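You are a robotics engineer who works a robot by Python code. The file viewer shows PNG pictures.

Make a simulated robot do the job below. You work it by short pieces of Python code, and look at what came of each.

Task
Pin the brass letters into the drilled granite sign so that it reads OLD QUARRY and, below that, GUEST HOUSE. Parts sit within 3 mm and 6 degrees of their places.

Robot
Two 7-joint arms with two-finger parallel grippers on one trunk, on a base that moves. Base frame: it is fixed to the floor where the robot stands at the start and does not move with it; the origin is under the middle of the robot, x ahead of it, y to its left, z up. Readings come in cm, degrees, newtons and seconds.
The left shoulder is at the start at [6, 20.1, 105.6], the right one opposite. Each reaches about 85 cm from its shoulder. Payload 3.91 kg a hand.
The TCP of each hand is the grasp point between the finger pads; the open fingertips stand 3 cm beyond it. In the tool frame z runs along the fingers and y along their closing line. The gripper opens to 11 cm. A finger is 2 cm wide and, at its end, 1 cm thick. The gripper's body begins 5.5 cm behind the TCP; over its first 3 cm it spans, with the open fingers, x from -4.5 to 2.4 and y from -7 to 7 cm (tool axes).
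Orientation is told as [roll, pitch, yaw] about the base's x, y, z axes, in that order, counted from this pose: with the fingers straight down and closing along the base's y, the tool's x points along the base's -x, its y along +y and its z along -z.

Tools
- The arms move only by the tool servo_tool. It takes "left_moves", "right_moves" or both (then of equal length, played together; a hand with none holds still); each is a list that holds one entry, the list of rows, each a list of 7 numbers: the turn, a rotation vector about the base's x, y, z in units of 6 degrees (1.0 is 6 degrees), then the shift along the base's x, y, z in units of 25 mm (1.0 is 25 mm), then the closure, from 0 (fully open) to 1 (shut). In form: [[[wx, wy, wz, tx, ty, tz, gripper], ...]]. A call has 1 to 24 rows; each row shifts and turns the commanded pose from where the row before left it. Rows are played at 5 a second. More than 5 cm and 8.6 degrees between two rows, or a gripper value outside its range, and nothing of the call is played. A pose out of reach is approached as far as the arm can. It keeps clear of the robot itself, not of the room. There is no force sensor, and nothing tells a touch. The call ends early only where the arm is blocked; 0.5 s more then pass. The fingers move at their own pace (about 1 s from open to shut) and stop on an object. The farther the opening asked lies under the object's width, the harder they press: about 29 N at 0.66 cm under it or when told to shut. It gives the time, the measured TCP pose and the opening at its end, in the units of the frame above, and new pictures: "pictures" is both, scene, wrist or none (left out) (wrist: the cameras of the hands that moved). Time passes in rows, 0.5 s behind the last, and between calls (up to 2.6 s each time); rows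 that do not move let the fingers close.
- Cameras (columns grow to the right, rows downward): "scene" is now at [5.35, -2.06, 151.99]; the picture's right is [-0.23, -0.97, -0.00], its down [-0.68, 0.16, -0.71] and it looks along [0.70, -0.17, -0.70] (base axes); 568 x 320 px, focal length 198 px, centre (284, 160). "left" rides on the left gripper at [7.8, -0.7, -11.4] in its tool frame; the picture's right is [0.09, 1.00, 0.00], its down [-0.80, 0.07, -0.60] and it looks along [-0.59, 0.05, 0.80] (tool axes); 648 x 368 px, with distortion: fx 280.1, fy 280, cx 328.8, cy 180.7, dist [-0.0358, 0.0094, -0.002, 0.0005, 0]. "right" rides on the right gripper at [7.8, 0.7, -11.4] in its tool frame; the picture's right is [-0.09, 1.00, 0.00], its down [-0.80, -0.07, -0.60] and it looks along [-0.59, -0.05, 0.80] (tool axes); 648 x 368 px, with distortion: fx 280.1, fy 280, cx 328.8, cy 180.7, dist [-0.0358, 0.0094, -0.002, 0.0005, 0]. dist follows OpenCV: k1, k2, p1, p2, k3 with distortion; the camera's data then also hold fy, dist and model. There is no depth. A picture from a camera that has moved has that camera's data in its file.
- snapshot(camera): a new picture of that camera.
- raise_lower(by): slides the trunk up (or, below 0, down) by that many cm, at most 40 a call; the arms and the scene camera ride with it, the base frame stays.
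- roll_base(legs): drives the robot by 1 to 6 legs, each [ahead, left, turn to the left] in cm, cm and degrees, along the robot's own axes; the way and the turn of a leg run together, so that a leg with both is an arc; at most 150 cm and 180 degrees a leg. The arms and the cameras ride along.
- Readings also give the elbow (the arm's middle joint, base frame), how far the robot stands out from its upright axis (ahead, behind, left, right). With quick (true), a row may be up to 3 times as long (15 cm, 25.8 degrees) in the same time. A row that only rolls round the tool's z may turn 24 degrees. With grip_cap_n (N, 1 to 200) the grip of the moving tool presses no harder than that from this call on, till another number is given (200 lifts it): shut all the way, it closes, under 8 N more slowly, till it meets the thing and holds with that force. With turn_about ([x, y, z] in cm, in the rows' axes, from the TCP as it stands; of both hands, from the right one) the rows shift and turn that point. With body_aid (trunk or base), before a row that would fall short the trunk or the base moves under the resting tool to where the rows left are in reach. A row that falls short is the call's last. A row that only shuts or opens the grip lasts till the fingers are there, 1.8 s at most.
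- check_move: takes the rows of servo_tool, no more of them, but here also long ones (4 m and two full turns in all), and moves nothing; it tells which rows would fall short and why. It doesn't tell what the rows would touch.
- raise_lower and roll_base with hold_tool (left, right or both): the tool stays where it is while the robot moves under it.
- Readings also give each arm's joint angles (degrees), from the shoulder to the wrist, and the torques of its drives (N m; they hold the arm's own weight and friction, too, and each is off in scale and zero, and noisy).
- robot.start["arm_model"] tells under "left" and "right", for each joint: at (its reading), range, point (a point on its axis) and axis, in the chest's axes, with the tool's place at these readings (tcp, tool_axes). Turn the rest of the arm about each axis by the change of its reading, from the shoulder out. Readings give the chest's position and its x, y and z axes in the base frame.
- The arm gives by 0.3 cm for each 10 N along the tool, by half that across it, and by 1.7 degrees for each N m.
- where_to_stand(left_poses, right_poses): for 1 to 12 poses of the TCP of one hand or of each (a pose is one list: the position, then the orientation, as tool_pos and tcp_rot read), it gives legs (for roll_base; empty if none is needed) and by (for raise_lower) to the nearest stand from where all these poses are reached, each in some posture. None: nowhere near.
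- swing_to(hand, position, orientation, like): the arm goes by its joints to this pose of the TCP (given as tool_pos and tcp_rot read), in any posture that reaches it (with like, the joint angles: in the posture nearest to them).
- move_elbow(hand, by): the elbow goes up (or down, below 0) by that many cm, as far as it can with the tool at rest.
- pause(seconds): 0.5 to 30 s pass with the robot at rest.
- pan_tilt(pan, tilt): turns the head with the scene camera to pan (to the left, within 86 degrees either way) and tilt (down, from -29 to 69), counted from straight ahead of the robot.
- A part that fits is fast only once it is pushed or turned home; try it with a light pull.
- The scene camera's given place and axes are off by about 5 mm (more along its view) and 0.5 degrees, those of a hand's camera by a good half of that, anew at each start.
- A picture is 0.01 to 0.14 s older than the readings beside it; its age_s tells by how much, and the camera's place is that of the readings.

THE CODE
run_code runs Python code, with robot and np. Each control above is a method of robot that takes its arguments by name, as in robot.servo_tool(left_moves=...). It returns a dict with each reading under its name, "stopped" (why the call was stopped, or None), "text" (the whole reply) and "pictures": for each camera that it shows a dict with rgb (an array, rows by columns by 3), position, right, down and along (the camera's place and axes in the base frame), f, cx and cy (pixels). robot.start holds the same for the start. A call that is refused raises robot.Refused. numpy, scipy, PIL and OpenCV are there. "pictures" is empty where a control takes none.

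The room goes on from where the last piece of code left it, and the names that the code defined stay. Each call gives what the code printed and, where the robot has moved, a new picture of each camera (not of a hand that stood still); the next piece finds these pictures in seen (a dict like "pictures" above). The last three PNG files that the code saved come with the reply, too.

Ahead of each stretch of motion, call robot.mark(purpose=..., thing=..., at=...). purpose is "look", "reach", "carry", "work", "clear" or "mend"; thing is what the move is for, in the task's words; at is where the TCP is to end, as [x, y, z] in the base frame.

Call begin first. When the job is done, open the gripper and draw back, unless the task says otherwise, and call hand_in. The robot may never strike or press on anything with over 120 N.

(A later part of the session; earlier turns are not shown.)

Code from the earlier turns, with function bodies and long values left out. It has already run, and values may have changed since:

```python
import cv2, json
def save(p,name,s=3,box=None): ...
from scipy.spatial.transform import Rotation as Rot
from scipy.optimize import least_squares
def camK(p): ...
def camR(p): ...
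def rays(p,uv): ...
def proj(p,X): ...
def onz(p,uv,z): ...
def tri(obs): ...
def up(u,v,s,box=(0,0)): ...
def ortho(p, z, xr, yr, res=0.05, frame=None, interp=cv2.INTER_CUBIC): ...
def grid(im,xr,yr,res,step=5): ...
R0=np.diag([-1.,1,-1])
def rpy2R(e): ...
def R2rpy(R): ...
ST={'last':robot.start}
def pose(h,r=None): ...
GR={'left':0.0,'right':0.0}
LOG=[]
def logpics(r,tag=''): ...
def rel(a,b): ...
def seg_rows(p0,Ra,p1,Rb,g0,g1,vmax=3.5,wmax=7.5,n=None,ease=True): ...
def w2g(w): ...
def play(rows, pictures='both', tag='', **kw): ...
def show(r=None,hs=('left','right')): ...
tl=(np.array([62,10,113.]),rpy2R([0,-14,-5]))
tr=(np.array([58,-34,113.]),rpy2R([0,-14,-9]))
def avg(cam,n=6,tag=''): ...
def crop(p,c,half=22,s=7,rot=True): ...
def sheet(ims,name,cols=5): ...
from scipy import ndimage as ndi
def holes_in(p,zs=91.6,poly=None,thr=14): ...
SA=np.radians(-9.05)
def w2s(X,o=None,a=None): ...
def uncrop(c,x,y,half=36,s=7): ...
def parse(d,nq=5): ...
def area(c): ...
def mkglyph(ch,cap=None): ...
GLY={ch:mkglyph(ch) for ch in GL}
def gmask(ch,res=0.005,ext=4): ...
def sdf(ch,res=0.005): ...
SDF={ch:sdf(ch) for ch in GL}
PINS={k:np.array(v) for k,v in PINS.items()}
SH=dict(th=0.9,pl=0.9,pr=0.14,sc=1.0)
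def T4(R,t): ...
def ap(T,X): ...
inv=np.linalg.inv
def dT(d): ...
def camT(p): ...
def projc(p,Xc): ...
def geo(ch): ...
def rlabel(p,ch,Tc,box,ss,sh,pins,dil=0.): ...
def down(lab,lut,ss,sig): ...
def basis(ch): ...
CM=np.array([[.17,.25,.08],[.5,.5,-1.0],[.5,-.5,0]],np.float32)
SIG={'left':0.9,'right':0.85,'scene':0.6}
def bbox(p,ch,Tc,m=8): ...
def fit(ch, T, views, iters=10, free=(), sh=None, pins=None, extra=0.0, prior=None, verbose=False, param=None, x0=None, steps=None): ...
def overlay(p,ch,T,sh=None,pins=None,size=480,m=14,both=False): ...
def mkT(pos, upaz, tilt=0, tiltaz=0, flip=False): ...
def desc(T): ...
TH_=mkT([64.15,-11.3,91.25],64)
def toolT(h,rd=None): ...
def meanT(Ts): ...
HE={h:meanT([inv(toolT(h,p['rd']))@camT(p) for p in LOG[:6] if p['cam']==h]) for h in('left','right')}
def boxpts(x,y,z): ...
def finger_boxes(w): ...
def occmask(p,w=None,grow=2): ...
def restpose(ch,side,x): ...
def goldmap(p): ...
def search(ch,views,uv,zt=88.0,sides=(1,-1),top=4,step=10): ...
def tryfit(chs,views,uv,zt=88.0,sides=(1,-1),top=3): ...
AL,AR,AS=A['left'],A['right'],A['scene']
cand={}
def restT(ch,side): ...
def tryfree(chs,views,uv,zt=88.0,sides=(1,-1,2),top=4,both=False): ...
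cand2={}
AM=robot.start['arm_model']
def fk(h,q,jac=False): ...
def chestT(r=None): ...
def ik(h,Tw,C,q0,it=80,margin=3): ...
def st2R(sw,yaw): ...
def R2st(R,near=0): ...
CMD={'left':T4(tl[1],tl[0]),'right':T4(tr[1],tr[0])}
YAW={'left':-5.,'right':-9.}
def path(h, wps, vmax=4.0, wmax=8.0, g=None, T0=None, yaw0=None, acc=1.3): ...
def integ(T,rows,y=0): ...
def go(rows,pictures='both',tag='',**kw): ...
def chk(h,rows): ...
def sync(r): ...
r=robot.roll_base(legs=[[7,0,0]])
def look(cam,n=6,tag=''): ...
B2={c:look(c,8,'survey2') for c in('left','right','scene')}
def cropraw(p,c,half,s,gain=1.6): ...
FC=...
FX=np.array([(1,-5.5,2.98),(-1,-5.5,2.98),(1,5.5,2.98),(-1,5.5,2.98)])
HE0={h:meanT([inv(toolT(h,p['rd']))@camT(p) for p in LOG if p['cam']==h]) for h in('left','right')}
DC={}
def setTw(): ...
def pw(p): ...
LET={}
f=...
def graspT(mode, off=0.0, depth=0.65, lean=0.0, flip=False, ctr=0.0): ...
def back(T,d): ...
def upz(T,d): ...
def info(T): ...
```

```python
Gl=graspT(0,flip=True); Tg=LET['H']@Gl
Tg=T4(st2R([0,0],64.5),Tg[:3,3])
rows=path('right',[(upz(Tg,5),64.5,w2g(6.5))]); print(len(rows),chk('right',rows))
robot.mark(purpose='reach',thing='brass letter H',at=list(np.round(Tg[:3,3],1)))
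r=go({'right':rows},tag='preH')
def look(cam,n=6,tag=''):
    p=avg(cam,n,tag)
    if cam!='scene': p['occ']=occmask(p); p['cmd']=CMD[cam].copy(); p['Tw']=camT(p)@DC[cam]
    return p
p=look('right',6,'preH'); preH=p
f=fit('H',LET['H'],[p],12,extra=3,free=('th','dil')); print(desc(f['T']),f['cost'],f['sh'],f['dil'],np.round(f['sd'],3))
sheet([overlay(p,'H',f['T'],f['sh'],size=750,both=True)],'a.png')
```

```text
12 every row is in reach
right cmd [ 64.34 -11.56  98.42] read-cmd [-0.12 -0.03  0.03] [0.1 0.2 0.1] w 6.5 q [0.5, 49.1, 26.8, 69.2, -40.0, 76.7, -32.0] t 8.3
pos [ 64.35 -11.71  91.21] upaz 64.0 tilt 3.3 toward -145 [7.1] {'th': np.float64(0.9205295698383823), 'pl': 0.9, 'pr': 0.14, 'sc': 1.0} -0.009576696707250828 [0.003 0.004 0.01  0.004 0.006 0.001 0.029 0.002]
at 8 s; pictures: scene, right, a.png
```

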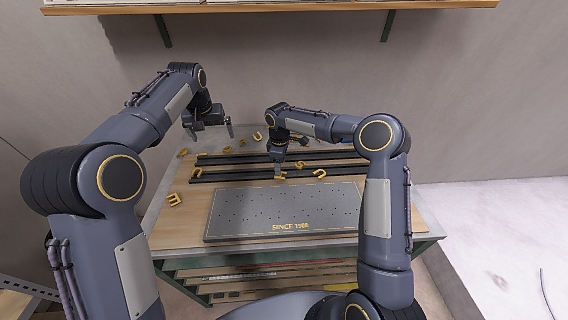

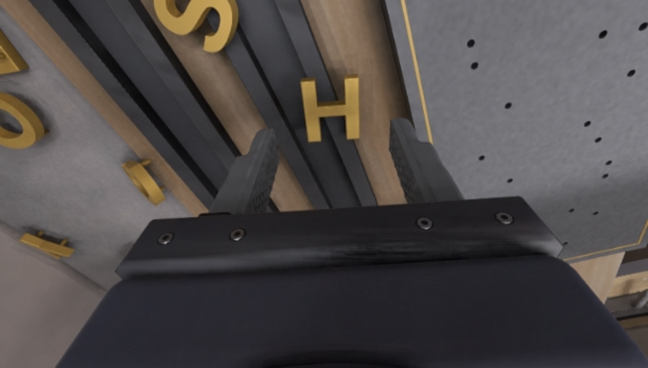

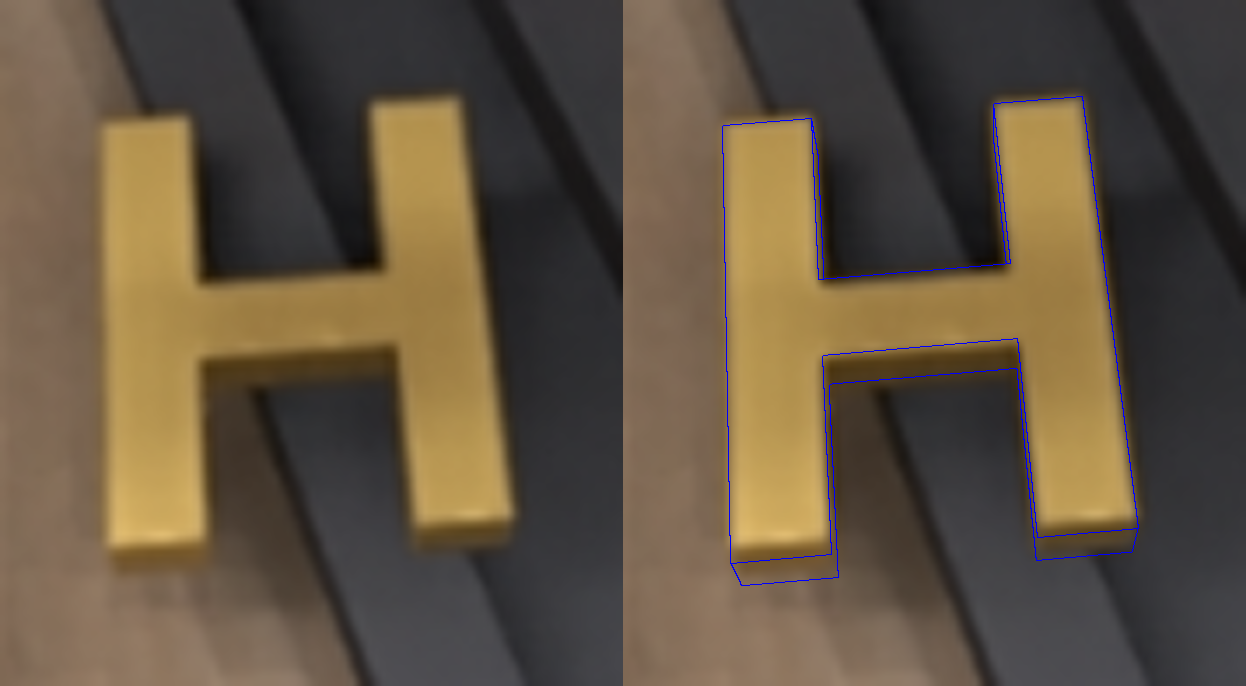

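```python
def fit(ch,T,views,iters=10,free=(),sh=None,pins=None,extra=0.,prior=None,verbose=False,param=None,x0=None,steps=None,dil=0.):
    sh=dict(sh or SH); pins=np.array(PINS[ch] if pins is None else pins,float); T=T.copy(); B=basis(ch)
    xs=None if x0 is None else np.array(x0,float)
    npz=6 if param is None else len(xs)
    def state(d):
        T_=T@dT(d[:6]) if param is None else param(xs+d[:npz]); s_=dict(sh); p_=pins.copy(); dl=dil
        for k,f in enumerate(free):
            v=d[npz+k]
            if f=='dil': dl=dil+v
            elif f in s_: s_[f]+=v
            elif f in('px','py'): p_[:,'xy'.index(f[1])]+=v
            else: p_[int(f[1]),'xy'.index(f[2])]+=v
        return T_,s_,p_,dl
    n=npz+len(free); pin0=pins.copy(); sh0=dict(sh)
    for it in range(iters):
        Hs=np.zeros((n,n)); gs=np.zeros(n); cost=[]; dbg=[]
        T0,s0,p0,d0=state(np.zeros(n))
        for p in views:
            Wc=inv(p.get('Tw',camT(p))); Tc=Wc@T0
            ex=extra*max(0,1-it/max(1,iters-4)); sig=np.hypot(SIG[p['cam']],ex)
            box=bbox(p,ch,Tc,int(7+2.5*ex))
            if box[2]-box[0]<8 or box[3]-box[1]<8: continue
            ss=4 if box[2]-box[0]>60 else 6
            lum=np.asarray(p['rgb'],np.float32)[box[1]:box[3],box[0]:box[2]]; I=lum@CM.T
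            if ex>0.2: I=cv2.GaussianBlur(I,(0,0),ex)
            lab=rlabel(p,ch,Tc,box,ss,s0,p0,d0); M=down(lab,B,ss,sig); al=M[...,:3].sum(2)
            ok=np.ones(al.shape,bool) if p.get('occ') is None else ~p['occ'][box[1]:box[3],box[0]:box[2]]
            gold=(lum[...,1]-lum[...,2])/(lum[...,1]+12)
            wb=((al<0.02)&ok).astype(np.float32)*np.where(gold>0.36,0.01,1).astype(np.float32)
            num=0;den=0
            for s_,w_ in((1.2,1),(3,0.02),(9,0.0005)):
                num=num+w_*cv2.GaussianBlur(I*wb[...,None],(0,0),s_); den=den+w_*cv2.GaussianBlur(wb,(0,0),s_)
            Bg=num/(den[...,None]+1e-12)
            yy,xx=np.mgrid[0:al.shape[0],0:al.shape[1]]; xx=2*xx/al.shape[1]-1; yy=2*yy/al.shape[0]-1
            Pb=np.stack([xx,yy,xx*xx-.2,yy*yy-.2,xx*yy,yy**3,xx**3],2); Ps=np.stack([xx,yy],2)
            Mx=np.concatenate([M,M[...,:1]*Pb,M[...,2:3]*Ps],2)
            sel=ok&(al>0.004); Am=Mx[sel].astype(float); Y=(I-(1-al)[...,None]*Bg)[sel]
            if sel.sum()<30: continue
            gm=sel&(gold>0.40); c0=np.zeros((16,3)); ct=np.percentile(I[gm],60,axis=0) if gm.sum()>10 else np.array([170,130,50])@CM.T
            c0[0]=ct; c0[1:3]=0.7*ct
            w=np.ones(len(Am)); reg=np.diag([.1,3,.3,1,1,3,3,1,1,1,1,1,1,1,3,3])*(1+15*ex)
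            for _ in range(2):
                C=c0+np.linalg.solve((Am*w[:,None]).T@Am+reg,(Am*w[:,None]).T@(Y-Am@c0)); r=Y-Am@C
                w=1/(1+(r*r).sum(1)/(12+12*ex)**2)
            lut=np.c_[B@C[:7],B[:,:3].sum(1),B[:,0],B[:,2]].astype(np.float32); Gt=Pb[sel]@C[7:14]; Gs=Ps[sel]@C[14:16]
            pxcm=p['f']/Tc[2,3]; h=(0.45+0.3*ex)/pxcm
            st=([h,h,h*1.5,h/1.5,h/1.5,h/2] if param is None else [h*s for s in steps])+[h/2 if f=='sc' else h*(.6 if f in('dil','pr') else 1) for f in free]
            J=[]
            for k in range(n):
                o=[]
                for sg in(1,-1):
                    d=np.zeros(n); d[k]=sg*st[k]; T_,s_,p_,dl=state(d)
                    im=down(rlabel(p,ch,Wc@T_,box,ss,s_,p_,dl),lut,ss,sig)[sel]; o.append(im[:,:3]-im[:,3:4]*Bg[sel]+im[:,4:5]*Gt+im[:,5:6]*Gs)
                J.append(((o[0]-o[1])/(2*st[k])).ravel())
            J=np.array(J,float).T; w3=np.repeat(w,3)*p.get('wt',1)
            Hs+=(J*w3[:,None]).T@J; gs+=(J*w3[:,None]).T@r.ravel()
            cost.append(float(np.sqrt((r*r).sum(1)).mean())); rr=np.zeros(I.shape,np.float32); rr[sel]=r; dbg.append(rr)
        Hs/=150.; gs/=150.
        Hr=Hs+np.eye(n)*1.0
        for k,f in enumerate(free):
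            if f[0]=='p' or f=='th':
                e=(sh0[f]-sh[f]) if f in sh else (pin0-pins)[0 if len(f)==2 else int(f[1]),'xy'.index(f[-1])]
                Hr[npz+k,npz+k]+=100; gs[npz+k]+=100*e
        if prior is not None:
            Tp,sg=prior; e=inv(T)@Tp; e=np.r_[e[:3,3],Rot.from_matrix(e[:3,:3]).as_rotvec()]; Wp=1/np.array(sg,float)**2
            Hr[:6,:6]+=np.diag(Wp); gs[:6]+=Wp*e
        d=np.linalg.solve(Hr+2e-4*np.diag(np.diag(Hr)),gs)*1.25
        T,sh,pins,dil=state(d)
        if param is not None: xs=xs+d[:npz]
        if verbose: print(it,np.round(cost,1),np.round(d,3))
    return dict(ch=ch,T=T,sh={k:round(float(v),4) for k,v in sh.items()},pins=pins,dil=dil,cost=np.round(cost,2),sd=np.sqrt(np.diag(inv(Hr))),x=xs,H=Hs,res=dbg)
RZ180=T4(np.diag([-1.,-1,1]),[0,0,0])
ims=[]
for T in (LET['H'],LET['H']@RZ180):
    f=fit('H',T,[preH],14,extra=3); f=fit('H',f['T'],[preH],6,free=('th','dil')); print(desc(f['T']),f['cost'],f['sh'],f['dil'],np.round(f['sd'],3))
    ims.append(overlay(preH,'H',f['T'],f['sh'],size=750))
    ims.append(cv2.resize(np.clip(128+f['res'][0][::-1,::-1,1]*4,0,255).astype(np.uint8),None,fx=7,fy=7,interpolation=0)[...,None].repeat(3,2))
sheet(ims,'a.png',2)
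```

```text
pos [ 64.39 -11.64  91.  ] upaz 64.0 tilt 2.6 toward -162 [5.15] {'th': 0.8878, 'pl': 0.9, 'pr': 0.14, 'sc': 1.0} -0.0014328218093226466 [0.002 0.007 0.016 0.004 0.004 0.001 0.024 0.001]
pos [ 64.42 -11.6   91.09] upaz -116.1 tilt 0.4 toward -144 [4.02] {'th': 0.8196, 'pl': 0.9, 'pr': 0.14, 'sc': 1.0} -0.004152040706093535 [0.002 0.006 0.015 0.003 0.004 0.001 0.018 0.001]
at 8 s; pictures: a.png
```

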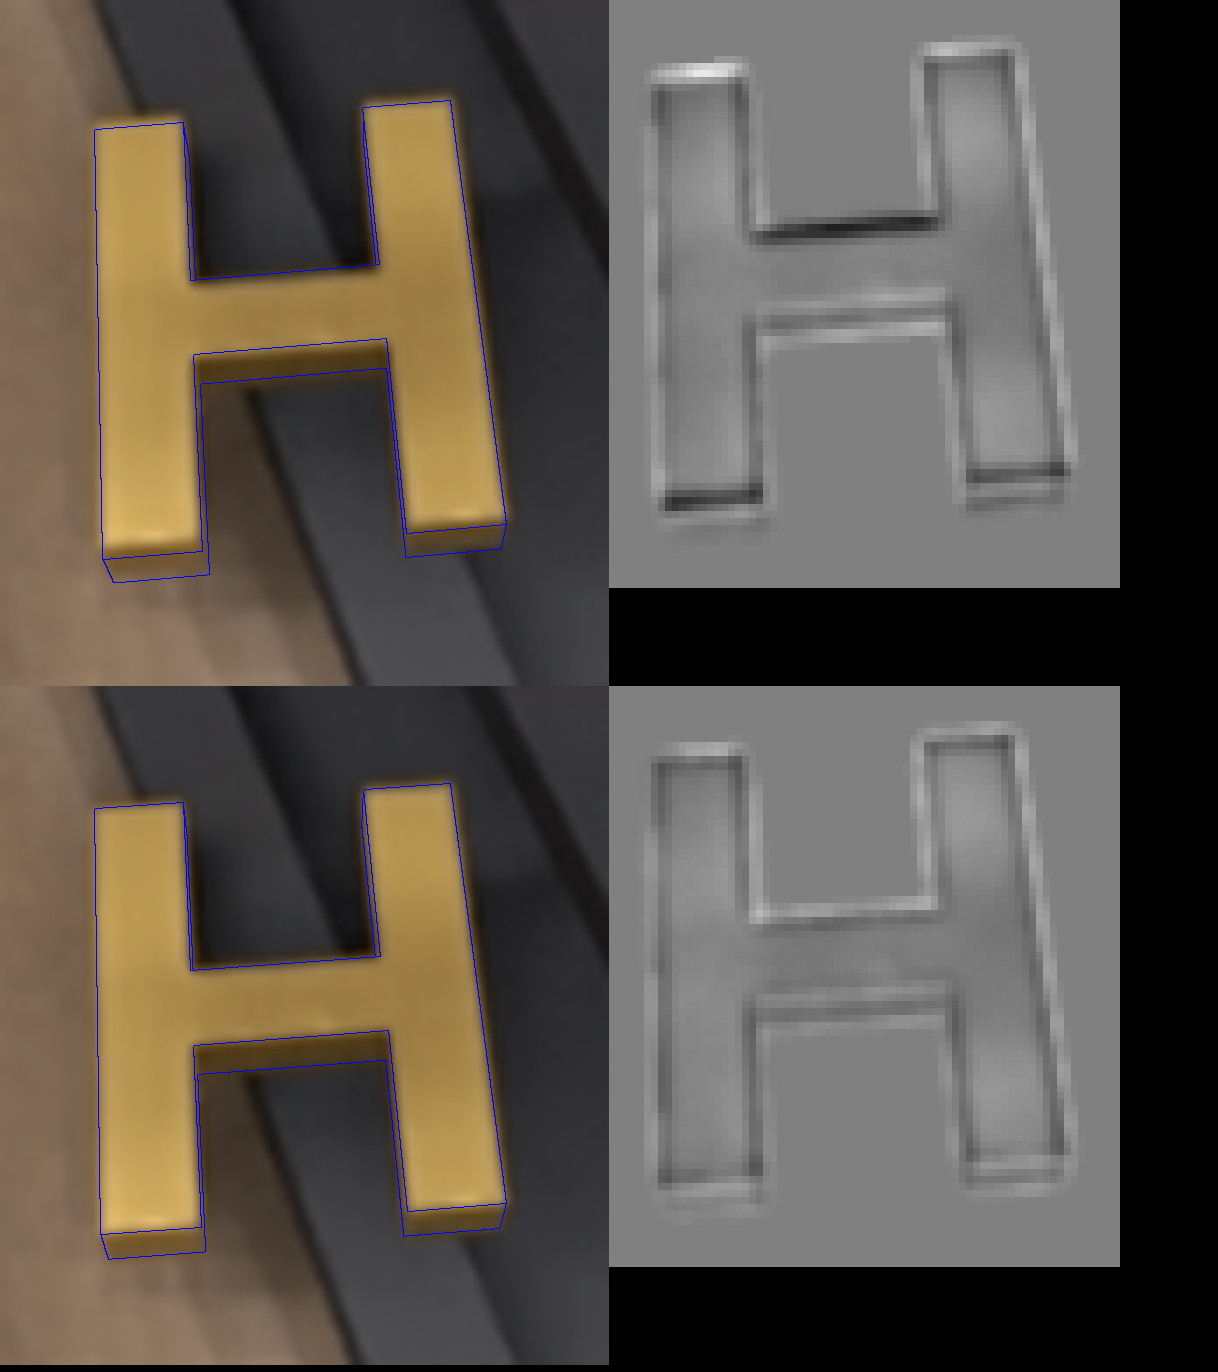

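```python
LET['H']=f['T']
for sg in(0.85,1.0,1.1,1.2):
    SIG['right']=sg; g=fit('H',LET['H'],[preH],4,free=('th','dil')); print(sg,g['cost'],desc(g['T']),g['sh'],round(g['dil'],4))
for sg in(0.85,1.0,1.1,1.2,1.3):
    SIG['left']=sg; g=fit('H',LET['H'],[AL],7,free=('th','dil'),extra=1); print(sg,g['cost'],desc(g['T']),g['sh'],round(g['dil'],4))
NAMES=['O1','L','D','Q','U3','A','R1','R2','Y','G','U1','E1','S1','T','H','O2','U2','S2','E2']   # slots
HOLES={'O1':[(-21.79,3.67),(-18.18,5.65)],'L':[(-16.74,3.57),(-16.33,5.75)],'D':[(-12.68,3.57),(-9.5,5.67)],'Q':[(-5.7,3.67),(-2.1,5.65)],'U3':[(-0.7,5.75),(2.6,3.57)],'A':[(5.1,5.75),(7.21,3.57)],'R1':[(8.98,3.57),(12.25,5.75)],'R2':[(13.79,3.57),(17.07,5.75)],'Y':[(19.42,5.75),(20.59,3.57)],
'G':[(-23.34,-1.78),(-19.75,-3.96)],'U1':[(-18.48,-1.78),(-15.19,-3.96)],'E1':[(-13.79,-3.96),(-11.1,-2.78)],'S1':[(-9.31,-1.78),(-6.34,-3.96)],'T':[(-3.44,-3.96),(-3.05,-1.78)],'H':[(1.58,-3.96),(4.95,-1.78)],'O2':[(6.43,-3.87),(10.03,-1.88)],'U2':[(11.44,-1.78),(14.73,-3.96)],'S2':[(16.26,-1.78),(19.23,-3.96)],'E2':[(20.72,-3.96),(23.41,-2.78)]}
HXY=np.array([h for n in NAMES for h in HOLES[n]],float)
TS=T4(Rot.from_euler('z',SA-np.pi/2).as_matrix(),[48.7,-10.75,91.6])
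HR=0.2
def findholes(p,Tcs=None,tol=6,show=False):
    Tcs=inv(p['Tw'])@TS if Tcs is None else Tcs
    X=np.c_[HXY,np.zeros(len(HXY))]; Xc=ap(Tcs,X); uv=projc(p,Xc); I=np.asarray(p['rgb'],np.float32); g=I.mean(2); H,W=g.shape
    gs=cv2.GaussianBlur(g,(0,0),1.0); gold=(I[...,1]-I[...,2])/(I[...,1]+12); out={}
    for k in range(len(X)):
        if Xc[k,2]<3 or np.hypot(*Xc[k,:2])>1.5*Xc[k,2]: continue
        Jm=(projc(p,ap(Tcs,X[k]+np.array([[.01,0,0],[0,.01,0]])))-uv[k]).T/.01; rad=np.linalg.norm(Jm,2)*HR; m=int(rad+4)
        u,v=np.round(uv[k]).astype(int)
        if u<m or v<m or u>=W-m or v>=H-m: continue
        t=int(min(tol,max(2,0.6*np.linalg.svd(Jm)[1][1]))); y0,x0=max(0,v-t),max(0,u-t); w=gs[y0:v+t+1,x0:u+t+1]; j=np.unravel_index(w.argmin(),w.shape); v,u=y0+j[0],x0+j[1]
        if u<m or v<m or u>=W-m or v>=H-m: continue
        sl=np.s_[v-m:v+m+1,u-m:u+m+1]; yy,xx=np.mgrid[v-m:v+m+1,u-m:u+m+1]; Ji=inv(Jm)
        rr=np.hypot(Ji[0,0]*(xx-u)+Ji[0,1]*(yy-v),Ji[1,0]*(xx-u)+Ji[1,1]*(yy-v)); use=(rr<HR+4.2/np.linalg.svd(Jm)[1][1])&(np.hypot(xx-u,yy-v)<=m+.5)
        if p['occ'][sl][use].mean()>0.15 or (gold[sl][use]>0.2).mean()>0.1: continue
        use&=~p['occ'][sl]&(gold[sl]<0.12); G=g[sl]
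        if use.sum()<25: continue
        def mod(a):
            dx,dy=xx-a[0],yy-a[1]; ex,ey=Ji[0,0]*dx+Ji[0,1]*dy,Ji[1,0]*dx+Ji[1,1]*dy; r=np.hypot(ex,ey)+1e-9
            gr=np.hypot(Ji[0,0]*ex+Ji[1,0]*ey,Ji[0,1]*ex+Ji[1,1]*ey)/r+1e-9; s=(r-a[2])/gr
            return (a[3]+a[5]*dx+a[6]*dy)*(1-a[4]/(1+np.exp(np.clip(s*1.7/SIG[p['cam']],-30,30))))
        s=least_squares(lambda a:np.r_[(mod(a)-G)[use],(a[2]-HR)*100],[u+.01,v+.01,HR,np.median(G),0.7,0,0],loss='soft_l1',f_scale=3); a=s.x; rms=np.sqrt(np.mean(s.fun**2))
        if a[4]<0.25 or rms>0.07*a[3] or abs(a[2]-HR)>0.08 or np.hypot(a[0]-u,a[1]-v)>3: continue
        out[k]=(a[0],a[1],a[2],a[4],rms,rad)
    return out
def locate(p,tol=7,prior=(0.25,0.4)):
    T0=inv(p['Tw'])@TS; Tc=T0
    for it in range(2):
        hs=findholes(p,Tc,tol if it==0 else 2); ks=sorted(hs)
        if len(ks)<2: p['hs']={}; return None
        X=np.c_[HXY[ks],np.zeros(len(ks))]; uv=np.array([hs[k][:2] for k in ks])
        s=least_squares(lambda d:np.r_[((projc(p,ap(dT(d)@T0,X))-uv)/0.12).ravel(),d[:3]/prior[0],d[3:]/np.radians(prior[1])],np.zeros(6),loss='soft_l1' if it else 'cauchy',f_scale=2.5 if it else 6); Tc=dT(s.x)@T0
    p['hs']=hs; p['Tcs']=Tc; p['hrms']=float(np.sqrt(np.mean(s.fun[:-6]**2))*.12); p['hcov']=inv(s.jac.T@s.jac)
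    return Tc
SIG.update(right=1.05,left=1.1)
setTw()
for p in (LOG[1],LOG[2],preH):
    locate(p); hs=p['hs']; print(p['cam'],len(hs),round(p['hrms'],2),desc(p['Tw']@p['Tcs']),np.round(np.median([h[2:5] for h in hs.values()],0),3))
print({NAMES[k//2]+str(k%2):np.round(v,2) for k,v in preH['hs'].items()})
save(preH,'a.png',6,(440,10,648,180))
```

```text
0.85 [3.98] pos [ 64.43 -11.58  91.05] upaz -116.1 tilt 0.5 toward 138 {'th': 0.7974, 'pl': 0.9, 'pr': 0.14, 'sc': 1.0} 0.0024
1.0 [3.66] pos [ 64.43 -11.58  91.04] upaz -116.1 tilt 0.5 toward 177 {'th': 0.8193, 'pl': 0.9, 'pr': 0.14, 'sc': 1.0} 0.0022
1.1 [3.49] pos [ 64.42 -11.58  91.06] upaz -116.3 tilt 0.9 toward 136 {'th': 0.8031, 'pl': 0.9, 'pr': 0.14, 'sc': 1.0} 0.0029
1.2 [3.45] pos [ 64.43 -11.57  91.03] upaz -116.2 tilt 0.6 toward 142 {'th': 0.8149, 'pl': 0.9, 'pr': 0.14, 'sc': 1.0} 0.0035
0.85 [4.32] pos [ 64.55 -11.64  90.81] upaz -115.3 tilt 1.2 toward -159 {'th': 0.7503, 'pl': 0.9, 'pr': 0.14, 'sc': 1.0} 0.0232
1.0 [4.11] pos [ 64.62 -11.76  90.63] upaz -115.3 tilt 1.4 toward -171 {'th': 0.7657, 'pl': 0.9, 'pr': 0.14, 'sc': 1.0} 0.0277
1.1 [4.07] pos [ 64.61 -11.75  90.65] upaz -115.3 tilt 1.4 toward -160 {'th': 0.7527, 'pl': 0.9, 'pr': 0.14, 'sc': 1.0} 0.027
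1.2 [4.1] pos [ 64.58 -11.69  90.74] upaz -115.4 tilt 1.3 toward -158 {'th': 0.7535, 'pl': 0.9, 'pr': 0.14, 'sc': 1.0} 0.0248
1.3 [4.34] pos [ 64.57 -11.66  90.78] upaz -115.4 tilt 1.2 toward -157 {'th': 0.7591, 'pl': 0.9, 'pr': 0.14, 'sc': 1.0} 0.0189
right 3 0.03 pos [ 48.8  -11.08  91.66] upaz -9.1 tilt 0.2 toward 115 [0.138 0.79  2.591]
left 4 0.07 pos [ 48.96 -10.82  91.62] upaz -9.0 tilt 0.2 toward -158 [0.123 0.713 2.274]
right 13 0.13 pos [ 49.09 -11.14  91.64] upaz -8.9 tilt 0.2 toward 87 [0.192 0.894 4.221]
{'D0': array([5.0947e+02, 1.8021e+02, 1.8000e-01, 8.9000e-01, 3.5100e+00,
       2.7100e+00]), 'D1': array([4.8128e+02, 1.5748e+02, 1.9000e-01, 9.2000e-01, 3.7100e+00,
       2.8400e+00]), 'Q0': array([5.0778e+02, 1.0524e+02, 2.0000e-01, 8.9000e-01, 3.7700e+00,
       3.4000e+00]), 'Q1': array([4.7411e+02, 6.5320e+01, 2.1000e-01, 8.6000e-01, 4.2200e+00,
       3.7300e+00]), 'U30': array([4.7046e+02, 4.2950e+01, 2.1000e-01, 8.7000e-01, 4.7900e+00,
       3.9600e+00]), 'G1': array([5.9516e+02, 2.1285e+02, 1.6000e-01, 8.1000e-01, 3.1600e+00,
       2.6200e+00]), 'U10': array([5.7113e+02, 2.1005e+02, 1.6000e-01, 8.6000e-01, 2.5500e+00,
       2.5800e+00]), 'U11': array([6.0485e+02, 1.7555e+02, 1.8000e-01, 8.7000e-01, 3.7700e+00,
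       3.0000e+00]), 'E10': array([6.0833e+02, 1.6237e+02, 1.8000e-01, 9.1000e-01, 4.4200e+00,
       3.1400e+00]), 'E11': array([5.9770e+02, 1.3944e+02, 1.9000e-01, 9.1000e-01, 4.7100e+00,
       3.3400e+00]), 'S10': array([5.8699e+02, 1.2333e+02, 1.9000e-01, 9.4000e-01, 5.1300e+00,
       3.4600e+00]), 'S11': array([6.3085e+02, 7.2680e+01, 2.0000e-01, 9.1000e-01, 5.1000e+00,
       4.2400e+00]), 'T1': array([6.0254e+02, 3.3910e+01, 2.1000e-01, 9.4000e-01, 5.0100e+00,
       4.6000e+00])}
at 8 s; pictures: a.png
```

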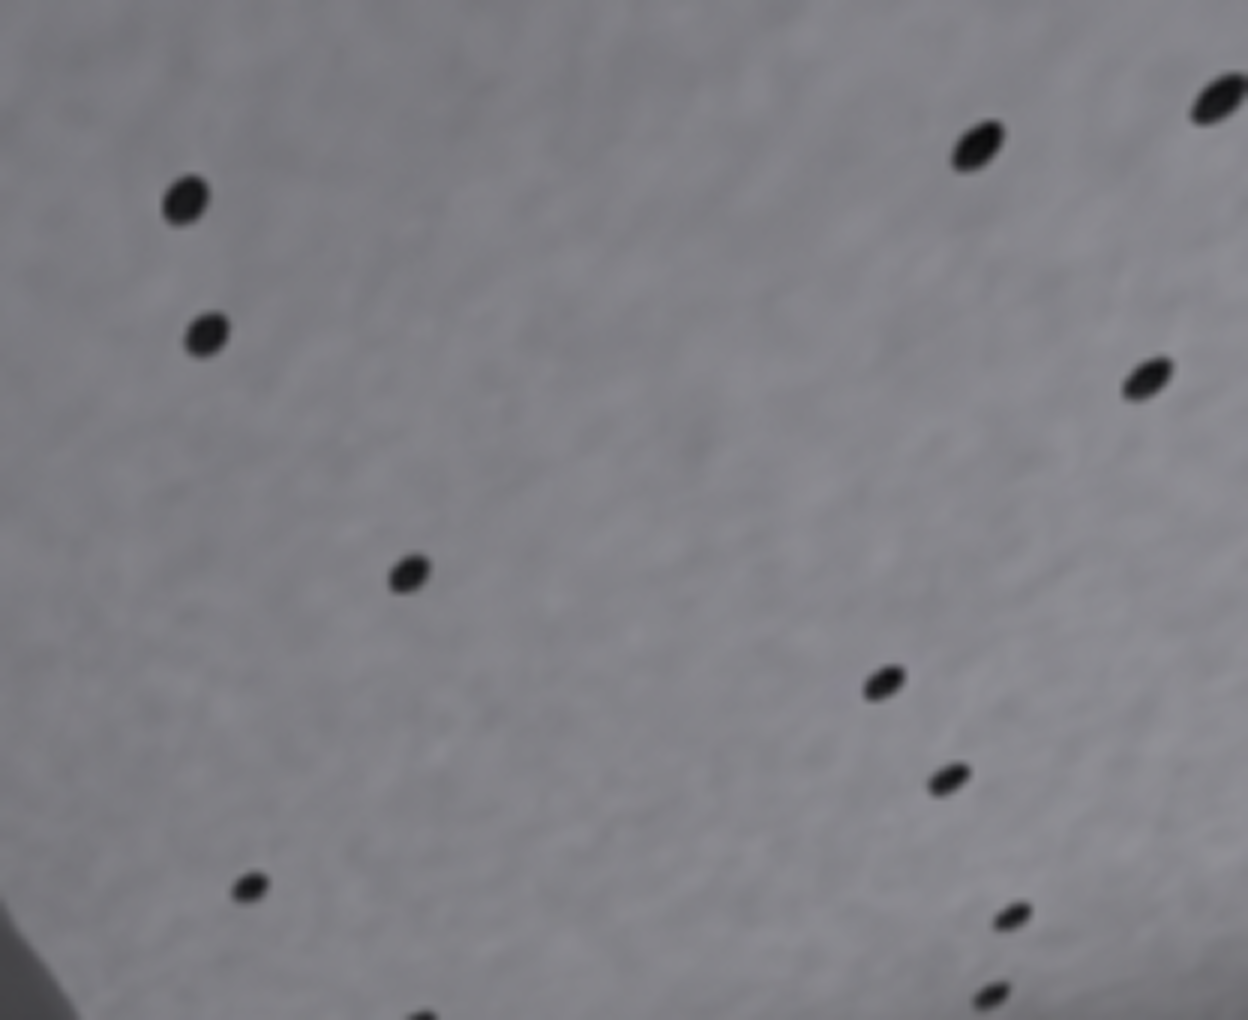

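```python
def findholes(p,Tcs=None,tol=6):
    Tcs=inv(p['Tw'])@TS if Tcs is None else Tcs
    X=np.c_[HXY,np.zeros(len(HXY))]; Xc=ap(Tcs,X); uv=projc(p,Xc); I=np.asarray(p['rgb'],np.float32); g=I.mean(2); H,W=g.shape
    gs=cv2.GaussianBlur(g,(0,0),1.0); gold=(I[...,1]-I[...,2])/(I[...,1]+12); out={}
    for k in range(len(X)):
        if Xc[k,2]<3 or np.hypot(*Xc[k,:2])>1.5*Xc[k,2] or NAMES[k//2] in DONE_AT(p): continue
        Jm=(projc(p,ap(Tcs,X[k]+np.array([[.01,0,0],[0,.01,0]])))-uv[k]).T/.01; sv=np.linalg.svd(Jm)[1]; rad=sv[0]*HR; m=int(rad+4)
        u,v=np.round(uv[k]).astype(int)
        if u<m or v<m or u>=W-m or v>=H-m: continue
        t=int(min(tol,max(2,0.6*sv[1]))); y0,x0=max(0,v-t),max(0,u-t); w=gs[y0:v+t+1,x0:u+t+1]
        if tol>2: j=np.unravel_index(w.argmin(),w.shape); v,u=y0+j[0],x0+j[1]
        if u<m or v<m or u>=W-m or v>=H-m: continue
        sl=np.s_[v-m:v+m+1,u-m:u+m+1]; yy,xx=np.mgrid[v-m:v+m+1,u-m:u+m+1]; Ji=inv(Jm)
        rr=np.hypot(Ji[0,0]*(xx-u)+Ji[0,1]*(yy-v),Ji[1,0]*(xx-u)+Ji[1,1]*(yy-v)); use=(rr<HR+4.2/sv[1])&(np.hypot(xx-u,yy-v)<=m+.5)
        if p['occ'][sl][use].mean()>0.15 or (gold[sl][use]>0.2).mean()>0.1: continue
        use&=~p['occ'][sl]&(gold[sl]<0.14); G=g[sl]
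        if use.sum()<25: continue
        def mod(a):
            dx,dy=xx-a[0],yy-a[1]; ex,ey=Ji[0,0]*dx+Ji[0,1]*dy,Ji[1,0]*dx+Ji[1,1]*dy; r=np.hypot(ex,ey)+1e-9
            gr=np.hypot(Ji[0,0]*ex+Ji[1,0]*ey,Ji[0,1]*ex+Ji[1,1]*ey)/r+1e-9; s=(r-a[2])/gr
            return (a[3]+a[5]*dx+a[6]*dy)*(1-a[4]*cv2.GaussianBlur(1/(1+np.exp(np.clip(s*4.5,-30,30))),(7,7),0.75))
        s=least_squares(lambda a:np.r_[(mod(a)-G)[use],(a[2]-HR)*100],[u+.01,v+.01,HR,np.median(G),0.8,0,0],loss='soft_l1',f_scale=3,max_nfev=25); a=s.x; rms=np.sqrt(np.mean(s.fun**2))
        if a[4]<0.4 or rms>0.06*a[3] or abs(a[2]-HR)>0.07 or np.hypot(a[0]-u,a[1]-v)>3.5: continue
        out[k]=(a[0],a[1],a[2],a[4],rms,rad)
    return out
DONE={}
def DONE_AT(p): return [n for n,i in DONE.items() if i<=p['id']]
HR=0.21
for p in (LOG[1],LOG[2],preH):
    locate(p); hs=p['hs']; print(p['cam'],len(hs),round(p['hrms'],2),desc(p['Tw']@p['Tcs']),np.round(np.median([h[2:5] for h in hs.values()],0),3))
SIG.update(right=1.1,left=1.05)
LET['H']=fit('H',LET['H'],[preH],5,free=('dil',))['T']
def intool(p,T): return HE[p['cam']]@inv(p['Tw'])@T
def level(T):
    y=np.arctan2(T[1,0],T[0,0]); return T4(Rot.from_euler('z',y).as_matrix(),T[:3,3])
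Gl=graspT(0,flip=False); Tg=CMD['right']@intool(preH,level(LET['H']))@Gl; print(info(Tg))
def still(g,n=1): return [[0,0,0,0,0,0,g] for _ in range(n)]
rows=path('right',[(Tg,)],vmax=2.0)+still(1.0)
r=go({'right':rows},tag='graspH')
p=look('right',6,'graspH'); gH=p
f=fit('H',p['Tw']@inv(HE['right'])@inv(Gl),[p],12,extra=3,free=('dil',)); print(desc(f['T']),f['cost'],f['dil'])
INH=intool(p,f['T']); print(np.round(inv(INH)[:3,3],2),np.round(rel(Gl[:3,:3],inv(INH)[:3,:3]),1))
sheet([overlay(p,'H',f['T'],f['sh'],size=750,both=True,m=30)],'a.png')
```

```text
right 25 0.04 pos [ 48.82 -11.07  91.64] upaz -9.1 tilt 0.3 toward 145 [0.154 1.089 2.061]
left 29 0.09 pos [ 48.94 -10.82  91.63] upaz -8.9 tilt 0.2 toward -115 [0.178 0.781 1.622]
right 13 0.14 pos [ 49.09 -11.14  91.64] upaz -8.9 tilt 0.2 toward 86 [0.209 0.843 2.95 ]
[ 64.48 -11.39  93.29] swing [-0.  -0.1] yaw 63.8
right cmd [ 64.48 -11.39  93.29] read-cmd [-0.09  0.03  0.16] [ 0.  -0.2 -0.2] w 3.76 q [1.4, 52.4, 24.5, 72.3, -41.8, 69.6, -29.5] t 10.8
pos [ 64.59 -11.66  91.12] upaz -116.4 tilt 1.0 toward 41 [5.06] 0.0031088793533861825
[0.04 0.01 2.25] [-1.   0.7 -0. ]
at 11 s; pictures: scene, right, a.png
```

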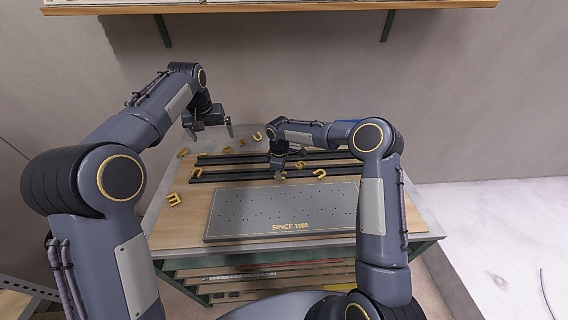

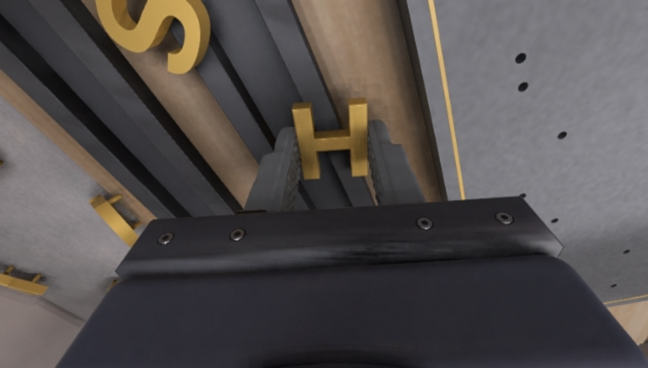

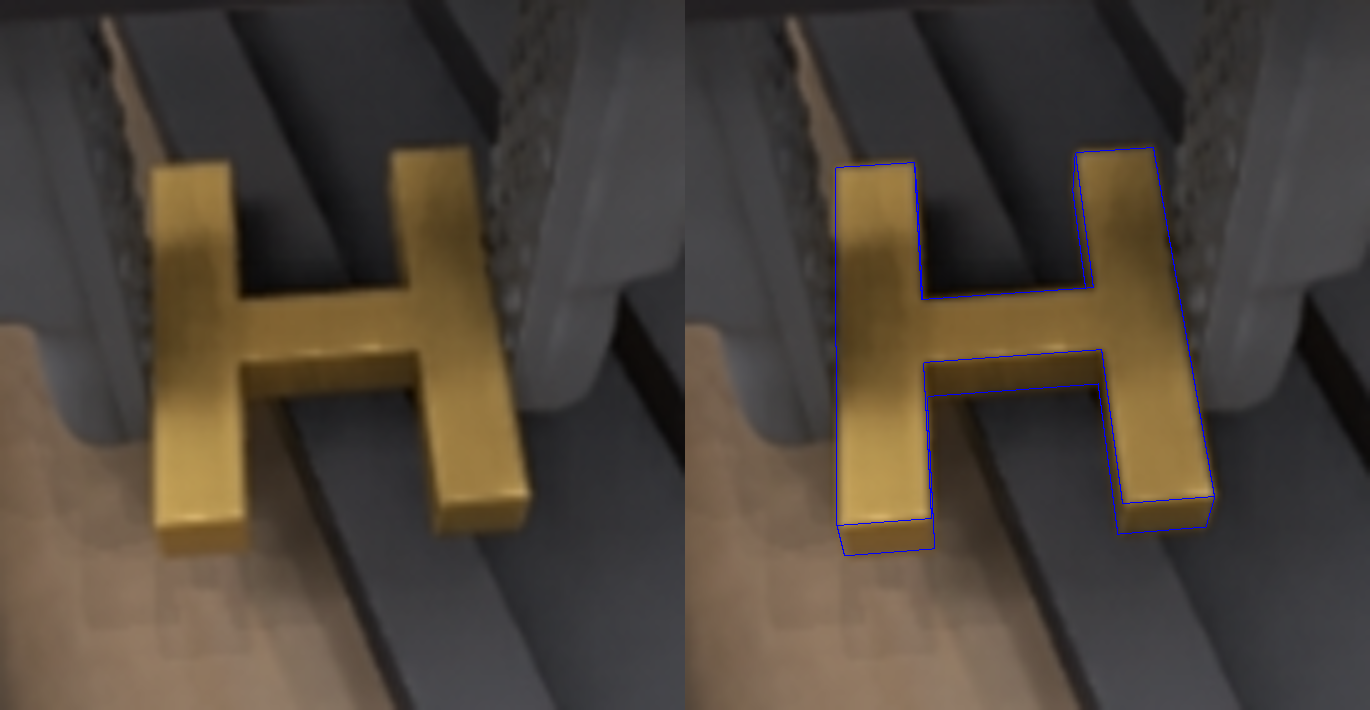

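```python
TS=T4(Rot.from_euler('z',np.radians(-9.0)-np.pi/2).as_matrix(),[48.95,-11.05,91.64])
def slotT(name,gap=None):
    ch=name[0]; k=NAMES.index(name); c=HXY[2*k:2*k+2].mean(0)-PINS[ch].mean(0)
    return T4(np.eye(3),[c[0],c[1],SH['th']+(0 if gap is None else SH['pl']+gap)])
Th=TS@slotT('H',1.0)@inv(INH); print(info(Th))
rows=path('right',[(upz(CMD['right'],5),),(upz(Th,1.6),171),(Th,171)]); print(len(rows),chk('right',rows))
robot.mark(purpose='carry',thing='brass letter H',at=list(np.round(Th[:3,3]-[0,0,1.9],1)))
r=go({'right':rows},tag='hoverH')
p=look('right',8,'hoverH'); hH=p
f=fit('H',p['Tw']@inv(HE['right'])@INH,[p],8,extra=1,free=('dil',)); print(f['cost'],f['dil'])
INH=intool(p,f['T']); print(np.round(inv(INH)[:3,3],2),np.round(rel(Gl[:3,:3],inv(INH)[:3,:3]),1))
locate(p); print(len(p['hs']),p['hrms'],desc(p['Tw']@p['Tcs']))
sheet([overlay(p,'H',f['T'],f['sh'],size=750,both=True,m=40)],'a.png')
```

```text
[ 45.61 -13.87  96.59] swing [0.9 0.9] yaw 171.0
18 every row is in reach
right cmd [ 45.61 -13.87  96.59] read-cmd [-0.16 -0.01  0.04] [-0.2  0.2 -0.1] w 3.76 q [24.7, 31.0, 52.0, 114.6, -46.2, 65.1, -118.1] t 14.9
[5.4] -0.00861594090273036
[ 0.05 -0.03  2.23] [-0.8  0.8  0.1]
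18 0.20815220295756995 pos [ 48.95 -10.97  91.51] upaz -9.0 tilt 0.1 toward 134
at 15 s; pictures: scene, right, a.png
```

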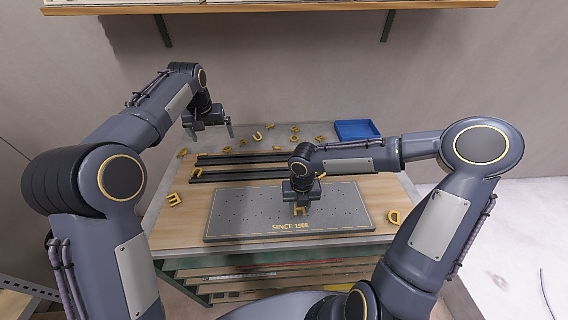

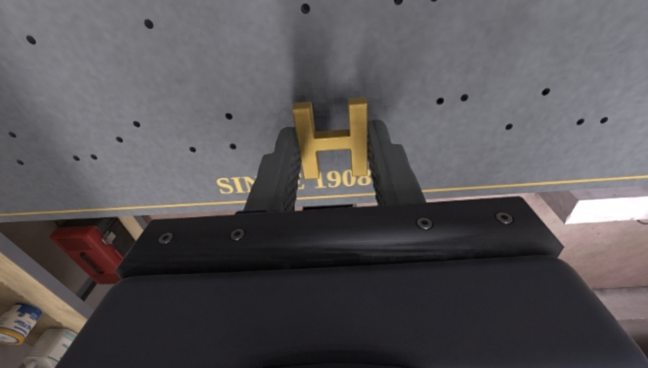

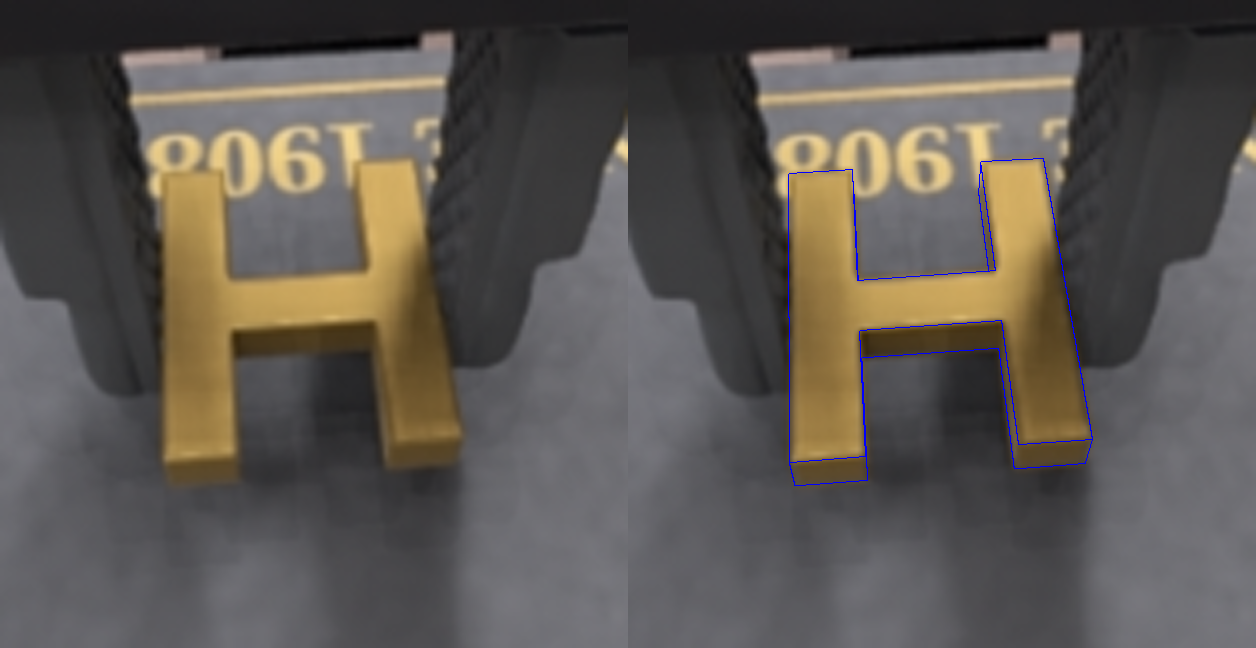

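```python
def bundle(pics,verbose=True,cal=True,sp=0.13,sr=0.15):
    global HXY,TS
    pics=[p for p in pics if len(p.get('hs',{}))>=3]; n=len(pics); H0=HXY.copy(); nh=len(H0)*2
    dat=[(p,sorted(p['hs']),np.array([p['hs'][k][:2] for k in sorted(p['hs'])]),np.array([0.05+0.2/p['hs'][k][5] for k in sorted(p['hs'])])) for p in pics]
    def lg(T): return np.r_[T[:3,3],cv2.Rodrigues(T[:3,:3])[0].ravel()]
    def unpack(x): return H0+x[:nh].reshape(-1,2),TS@dT(x[nh:nh+6]),{'left':DC['left']@dT(x[nh+6:nh+12]),'right':DC['right']@dT(x[nh+12:nh+18])},x[nh+18:].reshape(n,6)
    def res(x):
        Hh,Ts,dc,dd=unpack(x); o=[x[:nh]/0.5]
        o.append(np.r_[x[:nh].reshape(-1,2).mean(0)*1000,np.polyfit(Hh[18:,0],Hh[18:,1]-np.round((Hh[18:,1]+1.78)/0.099)*0.099,1)[0]*0])
        d_=x[:nh].reshape(-1,2); o.append([np.mean(H0[:,0]*d_[:,1]-H0[:,1]*d_[:,0])*100])
        for h in dc:
            e=lg(dc[h]); o.append(np.r_[e[:3]/0.3,e[3:]/np.radians(0.3)]); o.append(((projc(B2[h],ap(inv(HE0[h]@dc[h]),FX*[0.95,1,1]))-FC[h])/0.4).ravel())
        for (p,ks,uv,sg),d in zip(dat,dd):
            Tc=dT(d)@p['Tcs']; o.append(((projc(p,ap(Tc,np.c_[Hh[ks],np.zeros(len(ks))]))-uv)/sg[:,None]).ravel())
            e=lg(inv(camT(p)@dc[p['cam']])@Ts@inv(Tc)); o.append(np.r_[e[:3]/sp,e[3:]/np.radians(sr)])
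        return np.concatenate(o)
    s=least_squares(res,np.zeros(nh+18+6*n),loss='soft_l1',f_scale=2.5,max_nfev=15); Hh,Ts,dc,dd=unpack(s.x)
    HXY=Hh; TS=Ts
    for h in dc: DC[h]=dc[h]; HE[h]=HE0[h]@DC[h]
    setTw()
    for (p,ks,uv,sg),d in zip(dat,dd):
        p['Tcs']=dT(d)@p['Tcs']; e=lg(p['Tw']@p['Tcs']@inv(TS)@T4(np.eye(3),p['Tw'][:3,3]))
        if verbose: print(p['id'],p['cam'],len(ks),np.round(np.sqrt(np.mean((projc(p,ap(p['Tcs'],np.c_[Hh[ks],np.zeros(len(ks))]))-uv)**2)),3),np.round(e[:3]-p['Tw'][:3,3],2),np.round(np.degrees(e[3:]),2))
    print(desc(TS),{h:(np.round(lg(dc[h])[:3],2),np.round(np.degrees(lg(dc[h])[3:]),2)) for h in dc})
for p in (LOG[1],LOG[2]):
    p['occ']=occmask(p,grow=0)
    m=np.zeros(p['occ'].shape,np.uint8); p['occ']=cv2.erode(p['occ'].astype(np.uint8),np.ones((5,5),np.uint8))>0
SP=[LOG[1],LOG[2],preH,gH,hH]
for it in range(2):
    for p in SP: locate(p)
    bundle(SP,verbose=it==1)
def holetab():
    cnt=np.zeros(38,int)
    for p in SP:
        for k in p['hs']: cnt[k]+=1
    for i,n in enumerate(NAMES): print(n,np.round(HXY[2*i],3),np.round(HXY[2*i+1],3),np.round(HXY[2*i+1]-HXY[2*i],3),cnt[2*i:2*i+2])
holetab()
```

```text
pos [ 48.98 -11.01  91.45] upaz -9.0 tilt 0.1 toward 43 {'left': (array([0.04, 0.2 , 0.18]), array([-0.07, -0.21,  0.04])), 'right': (array([-0.22,  0.05,  0.03]), array([-0.09, -0.09, -0.08]))}
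1 right 27 0.041 [-0.06  0.03  0.  ] [-0.01  0.04 -0.01]
2 left 31 0.066 [ 0.04 -0.03 -0.  ] [0.04 0.01 0.02]
15 right 13 0.038 [-0.   -0.04  0.04] [-0.03  0.    0.  ]
18 right 5 0.017 [ 0.08 -0.02 -0.02] [-0.   -0.04 -0.01]
21 right 18 0.022 [-0.05  0.05 -0.03] [0.01 0.02 0.03]
pos [ 48.99 -11.    91.42] upaz -9.0 tilt 0.1 toward 42 {'left': (array([0.04, 0.2 , 0.18]), array([-0.06, -0.21,  0.04])), 'right': (array([-0.22,  0.05,  0.03]), array([-0.09, -0.09, -0.08]))}
O1 [-21.878   3.671] [-18.288   5.683] [3.589 2.013] [1 2]
L [-16.851   3.609] [-16.424   5.794] [0.427 2.185] [1 2]
D [-12.757   3.606] [-9.549  5.703] [3.208 2.097] [3 2]
Q [-5.759  3.7  ] [-2.152  5.697] [3.606 1.996] [4 3]
U3 [-0.713  5.796] [2.601 3.602] [ 3.313 -2.195] [3 1]
A [5.112 5.81 ] [7.21 3.57] [ 2.098 -2.24 ] [1 0]
R1 [9.014 3.595] [12.298  5.779] [3.284 2.183] [1 1]
R2 [13.853  3.589] [17.145  5.767] [3.293 2.178] [2 2]
Y [19.49  5.77] [20.68   3.599] [ 1.19  -2.171] [2 2]
G [-23.451  -1.794] [-19.833  -3.99 ] [ 3.618 -2.196] [3 4]
U1 [-18.568  -1.797] [-15.257  -3.986] [ 3.311 -2.189] [5 4]
E1 [-13.859  -3.994] [-11.155  -2.792] [2.704 1.201] [4 4]
S1 [-9.352 -1.796] [-6.35  -3.989] [ 3.002 -2.193] [4 4]
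T [-3.461 -3.987] [-3.066 -1.797] [0.395 2.189] [3 4]
H [ 1.785 -3.989] [ 4.969 -1.805] [3.184 2.184] [0 1]
O2 [ 6.473 -3.901] [10.079 -1.901] [3.605 2.   ] [2 2]
U2 [11.51  -1.803] [14.8   -3.999] [ 3.289 -2.196] [3 3]
S2 [16.333 -1.81 ] [19.32  -4.002] [ 2.987 -2.192] [3 3]
E2 [20.807 -4.012] [23.521 -2.803] [2.714 1.209] [3 2]
at 15 s; pictures: none, as the robot has not moved
```

```python
p=LOG[1]; oc=p['occ']; p['occ']=np.zeros_like(oc); HXY[28]=[1.6,-4.0]
hs=findholes(p,p['Tcs'],3); p['occ']=oc
for k in(11,28):
    if k in hs:
        q=dict(p,Tw=inv(p['Tcs'])); print(k,np.round(hs[k],2),onz(pw(q),[hs[k][:2]],0)); p['hs'][k]=hs[k]
g=p['rgb'].mean(2); print(np.round(g[107:116,440:450]).astype(int))
print(onz(pw(dict(p,Tw=inv(p['Tcs']))),[(444.6,111.2),(398.78,151.81)],0))
OB=dict(O=(36,20),L=(4,22),D=(32,21),Q=(36,20),U=(33,-22),A=(21,-22),R=(33,22),Y=(12,-22),G=(36,-22),E=(27,12),S=(30,-22),T=(4,22))
def best(ch,m,ox,oy=0.):
    xs=np.arange(-30,31)*0.1+ox; ys=np.arange(-11,12)*0.1+oy; X,Y=np.meshgrid(xs,ys)
    d=ndi.map_coordinates(SDF[ch],[(Y+4)/.005-.5,(X+4)/.005-.5],order=1); P=np.c_[X[d>=m],Y[d>=m]]
    if len(P)<2: return []
    D=np.linalg.norm(P[:,None]-P[None],axis=2); return [(P[i],P[j]) for i,j in zip(*np.nonzero(D>D.max()-1e-6)) if P[i,0]<P[j,0]]
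def okk(ch,m,ox,oy=0.): return [(a,b) for a,b in best(ch,m,ox,oy) if tuple(np.round((b-a)*10).astype(int))==OB[ch]]
for nm,fo in dict(centre=lambda c:0,half=lambda c:0.05,left=lambda c:GLY[c][0][:,0].min()%0.1,lefthalf=lambda c:(GLY[c][0][:,0].min()+.05)%0.1).items():
    for m in np.arange(0.2,0.33,0.01):
        bad=''.join(c for c in OB if not okk(c,m,fo(c)))
        if len(bad)<6: print(nm,round(m,2),'bad:',bad)
```

```text
[[113 111 112 114 116 115 114 113 112 112]
 [113 114 115 116 117 115 114 113 111 112]
 [112 113 116 115 113 111 112 113 110 110]
 [110 111 113 106  90  80  99 112 112 111]
 [112 111 110  85  56  54  90 112 113 112]
 [114 113 111  79  58  67 102 115 113 111]
 [113 113 112 102  97 101 115 117 114 111]
 [ 99  97  98  98 100 104 113 115 115 112]
 [ 79  81  80  81  84  88  97 102 110 111]]
[[ 1.75837674 -4.01208121  0.        ]
 [ 7.23129164  3.61246003  0.        ]]
centre 0.25 bad: ODQAS
centre 0.26 bad: DA
centre 0.27 bad: LA
centre 0.28 bad: LUAYT
at 15 s; pictures: none, as the robot has not moved
```

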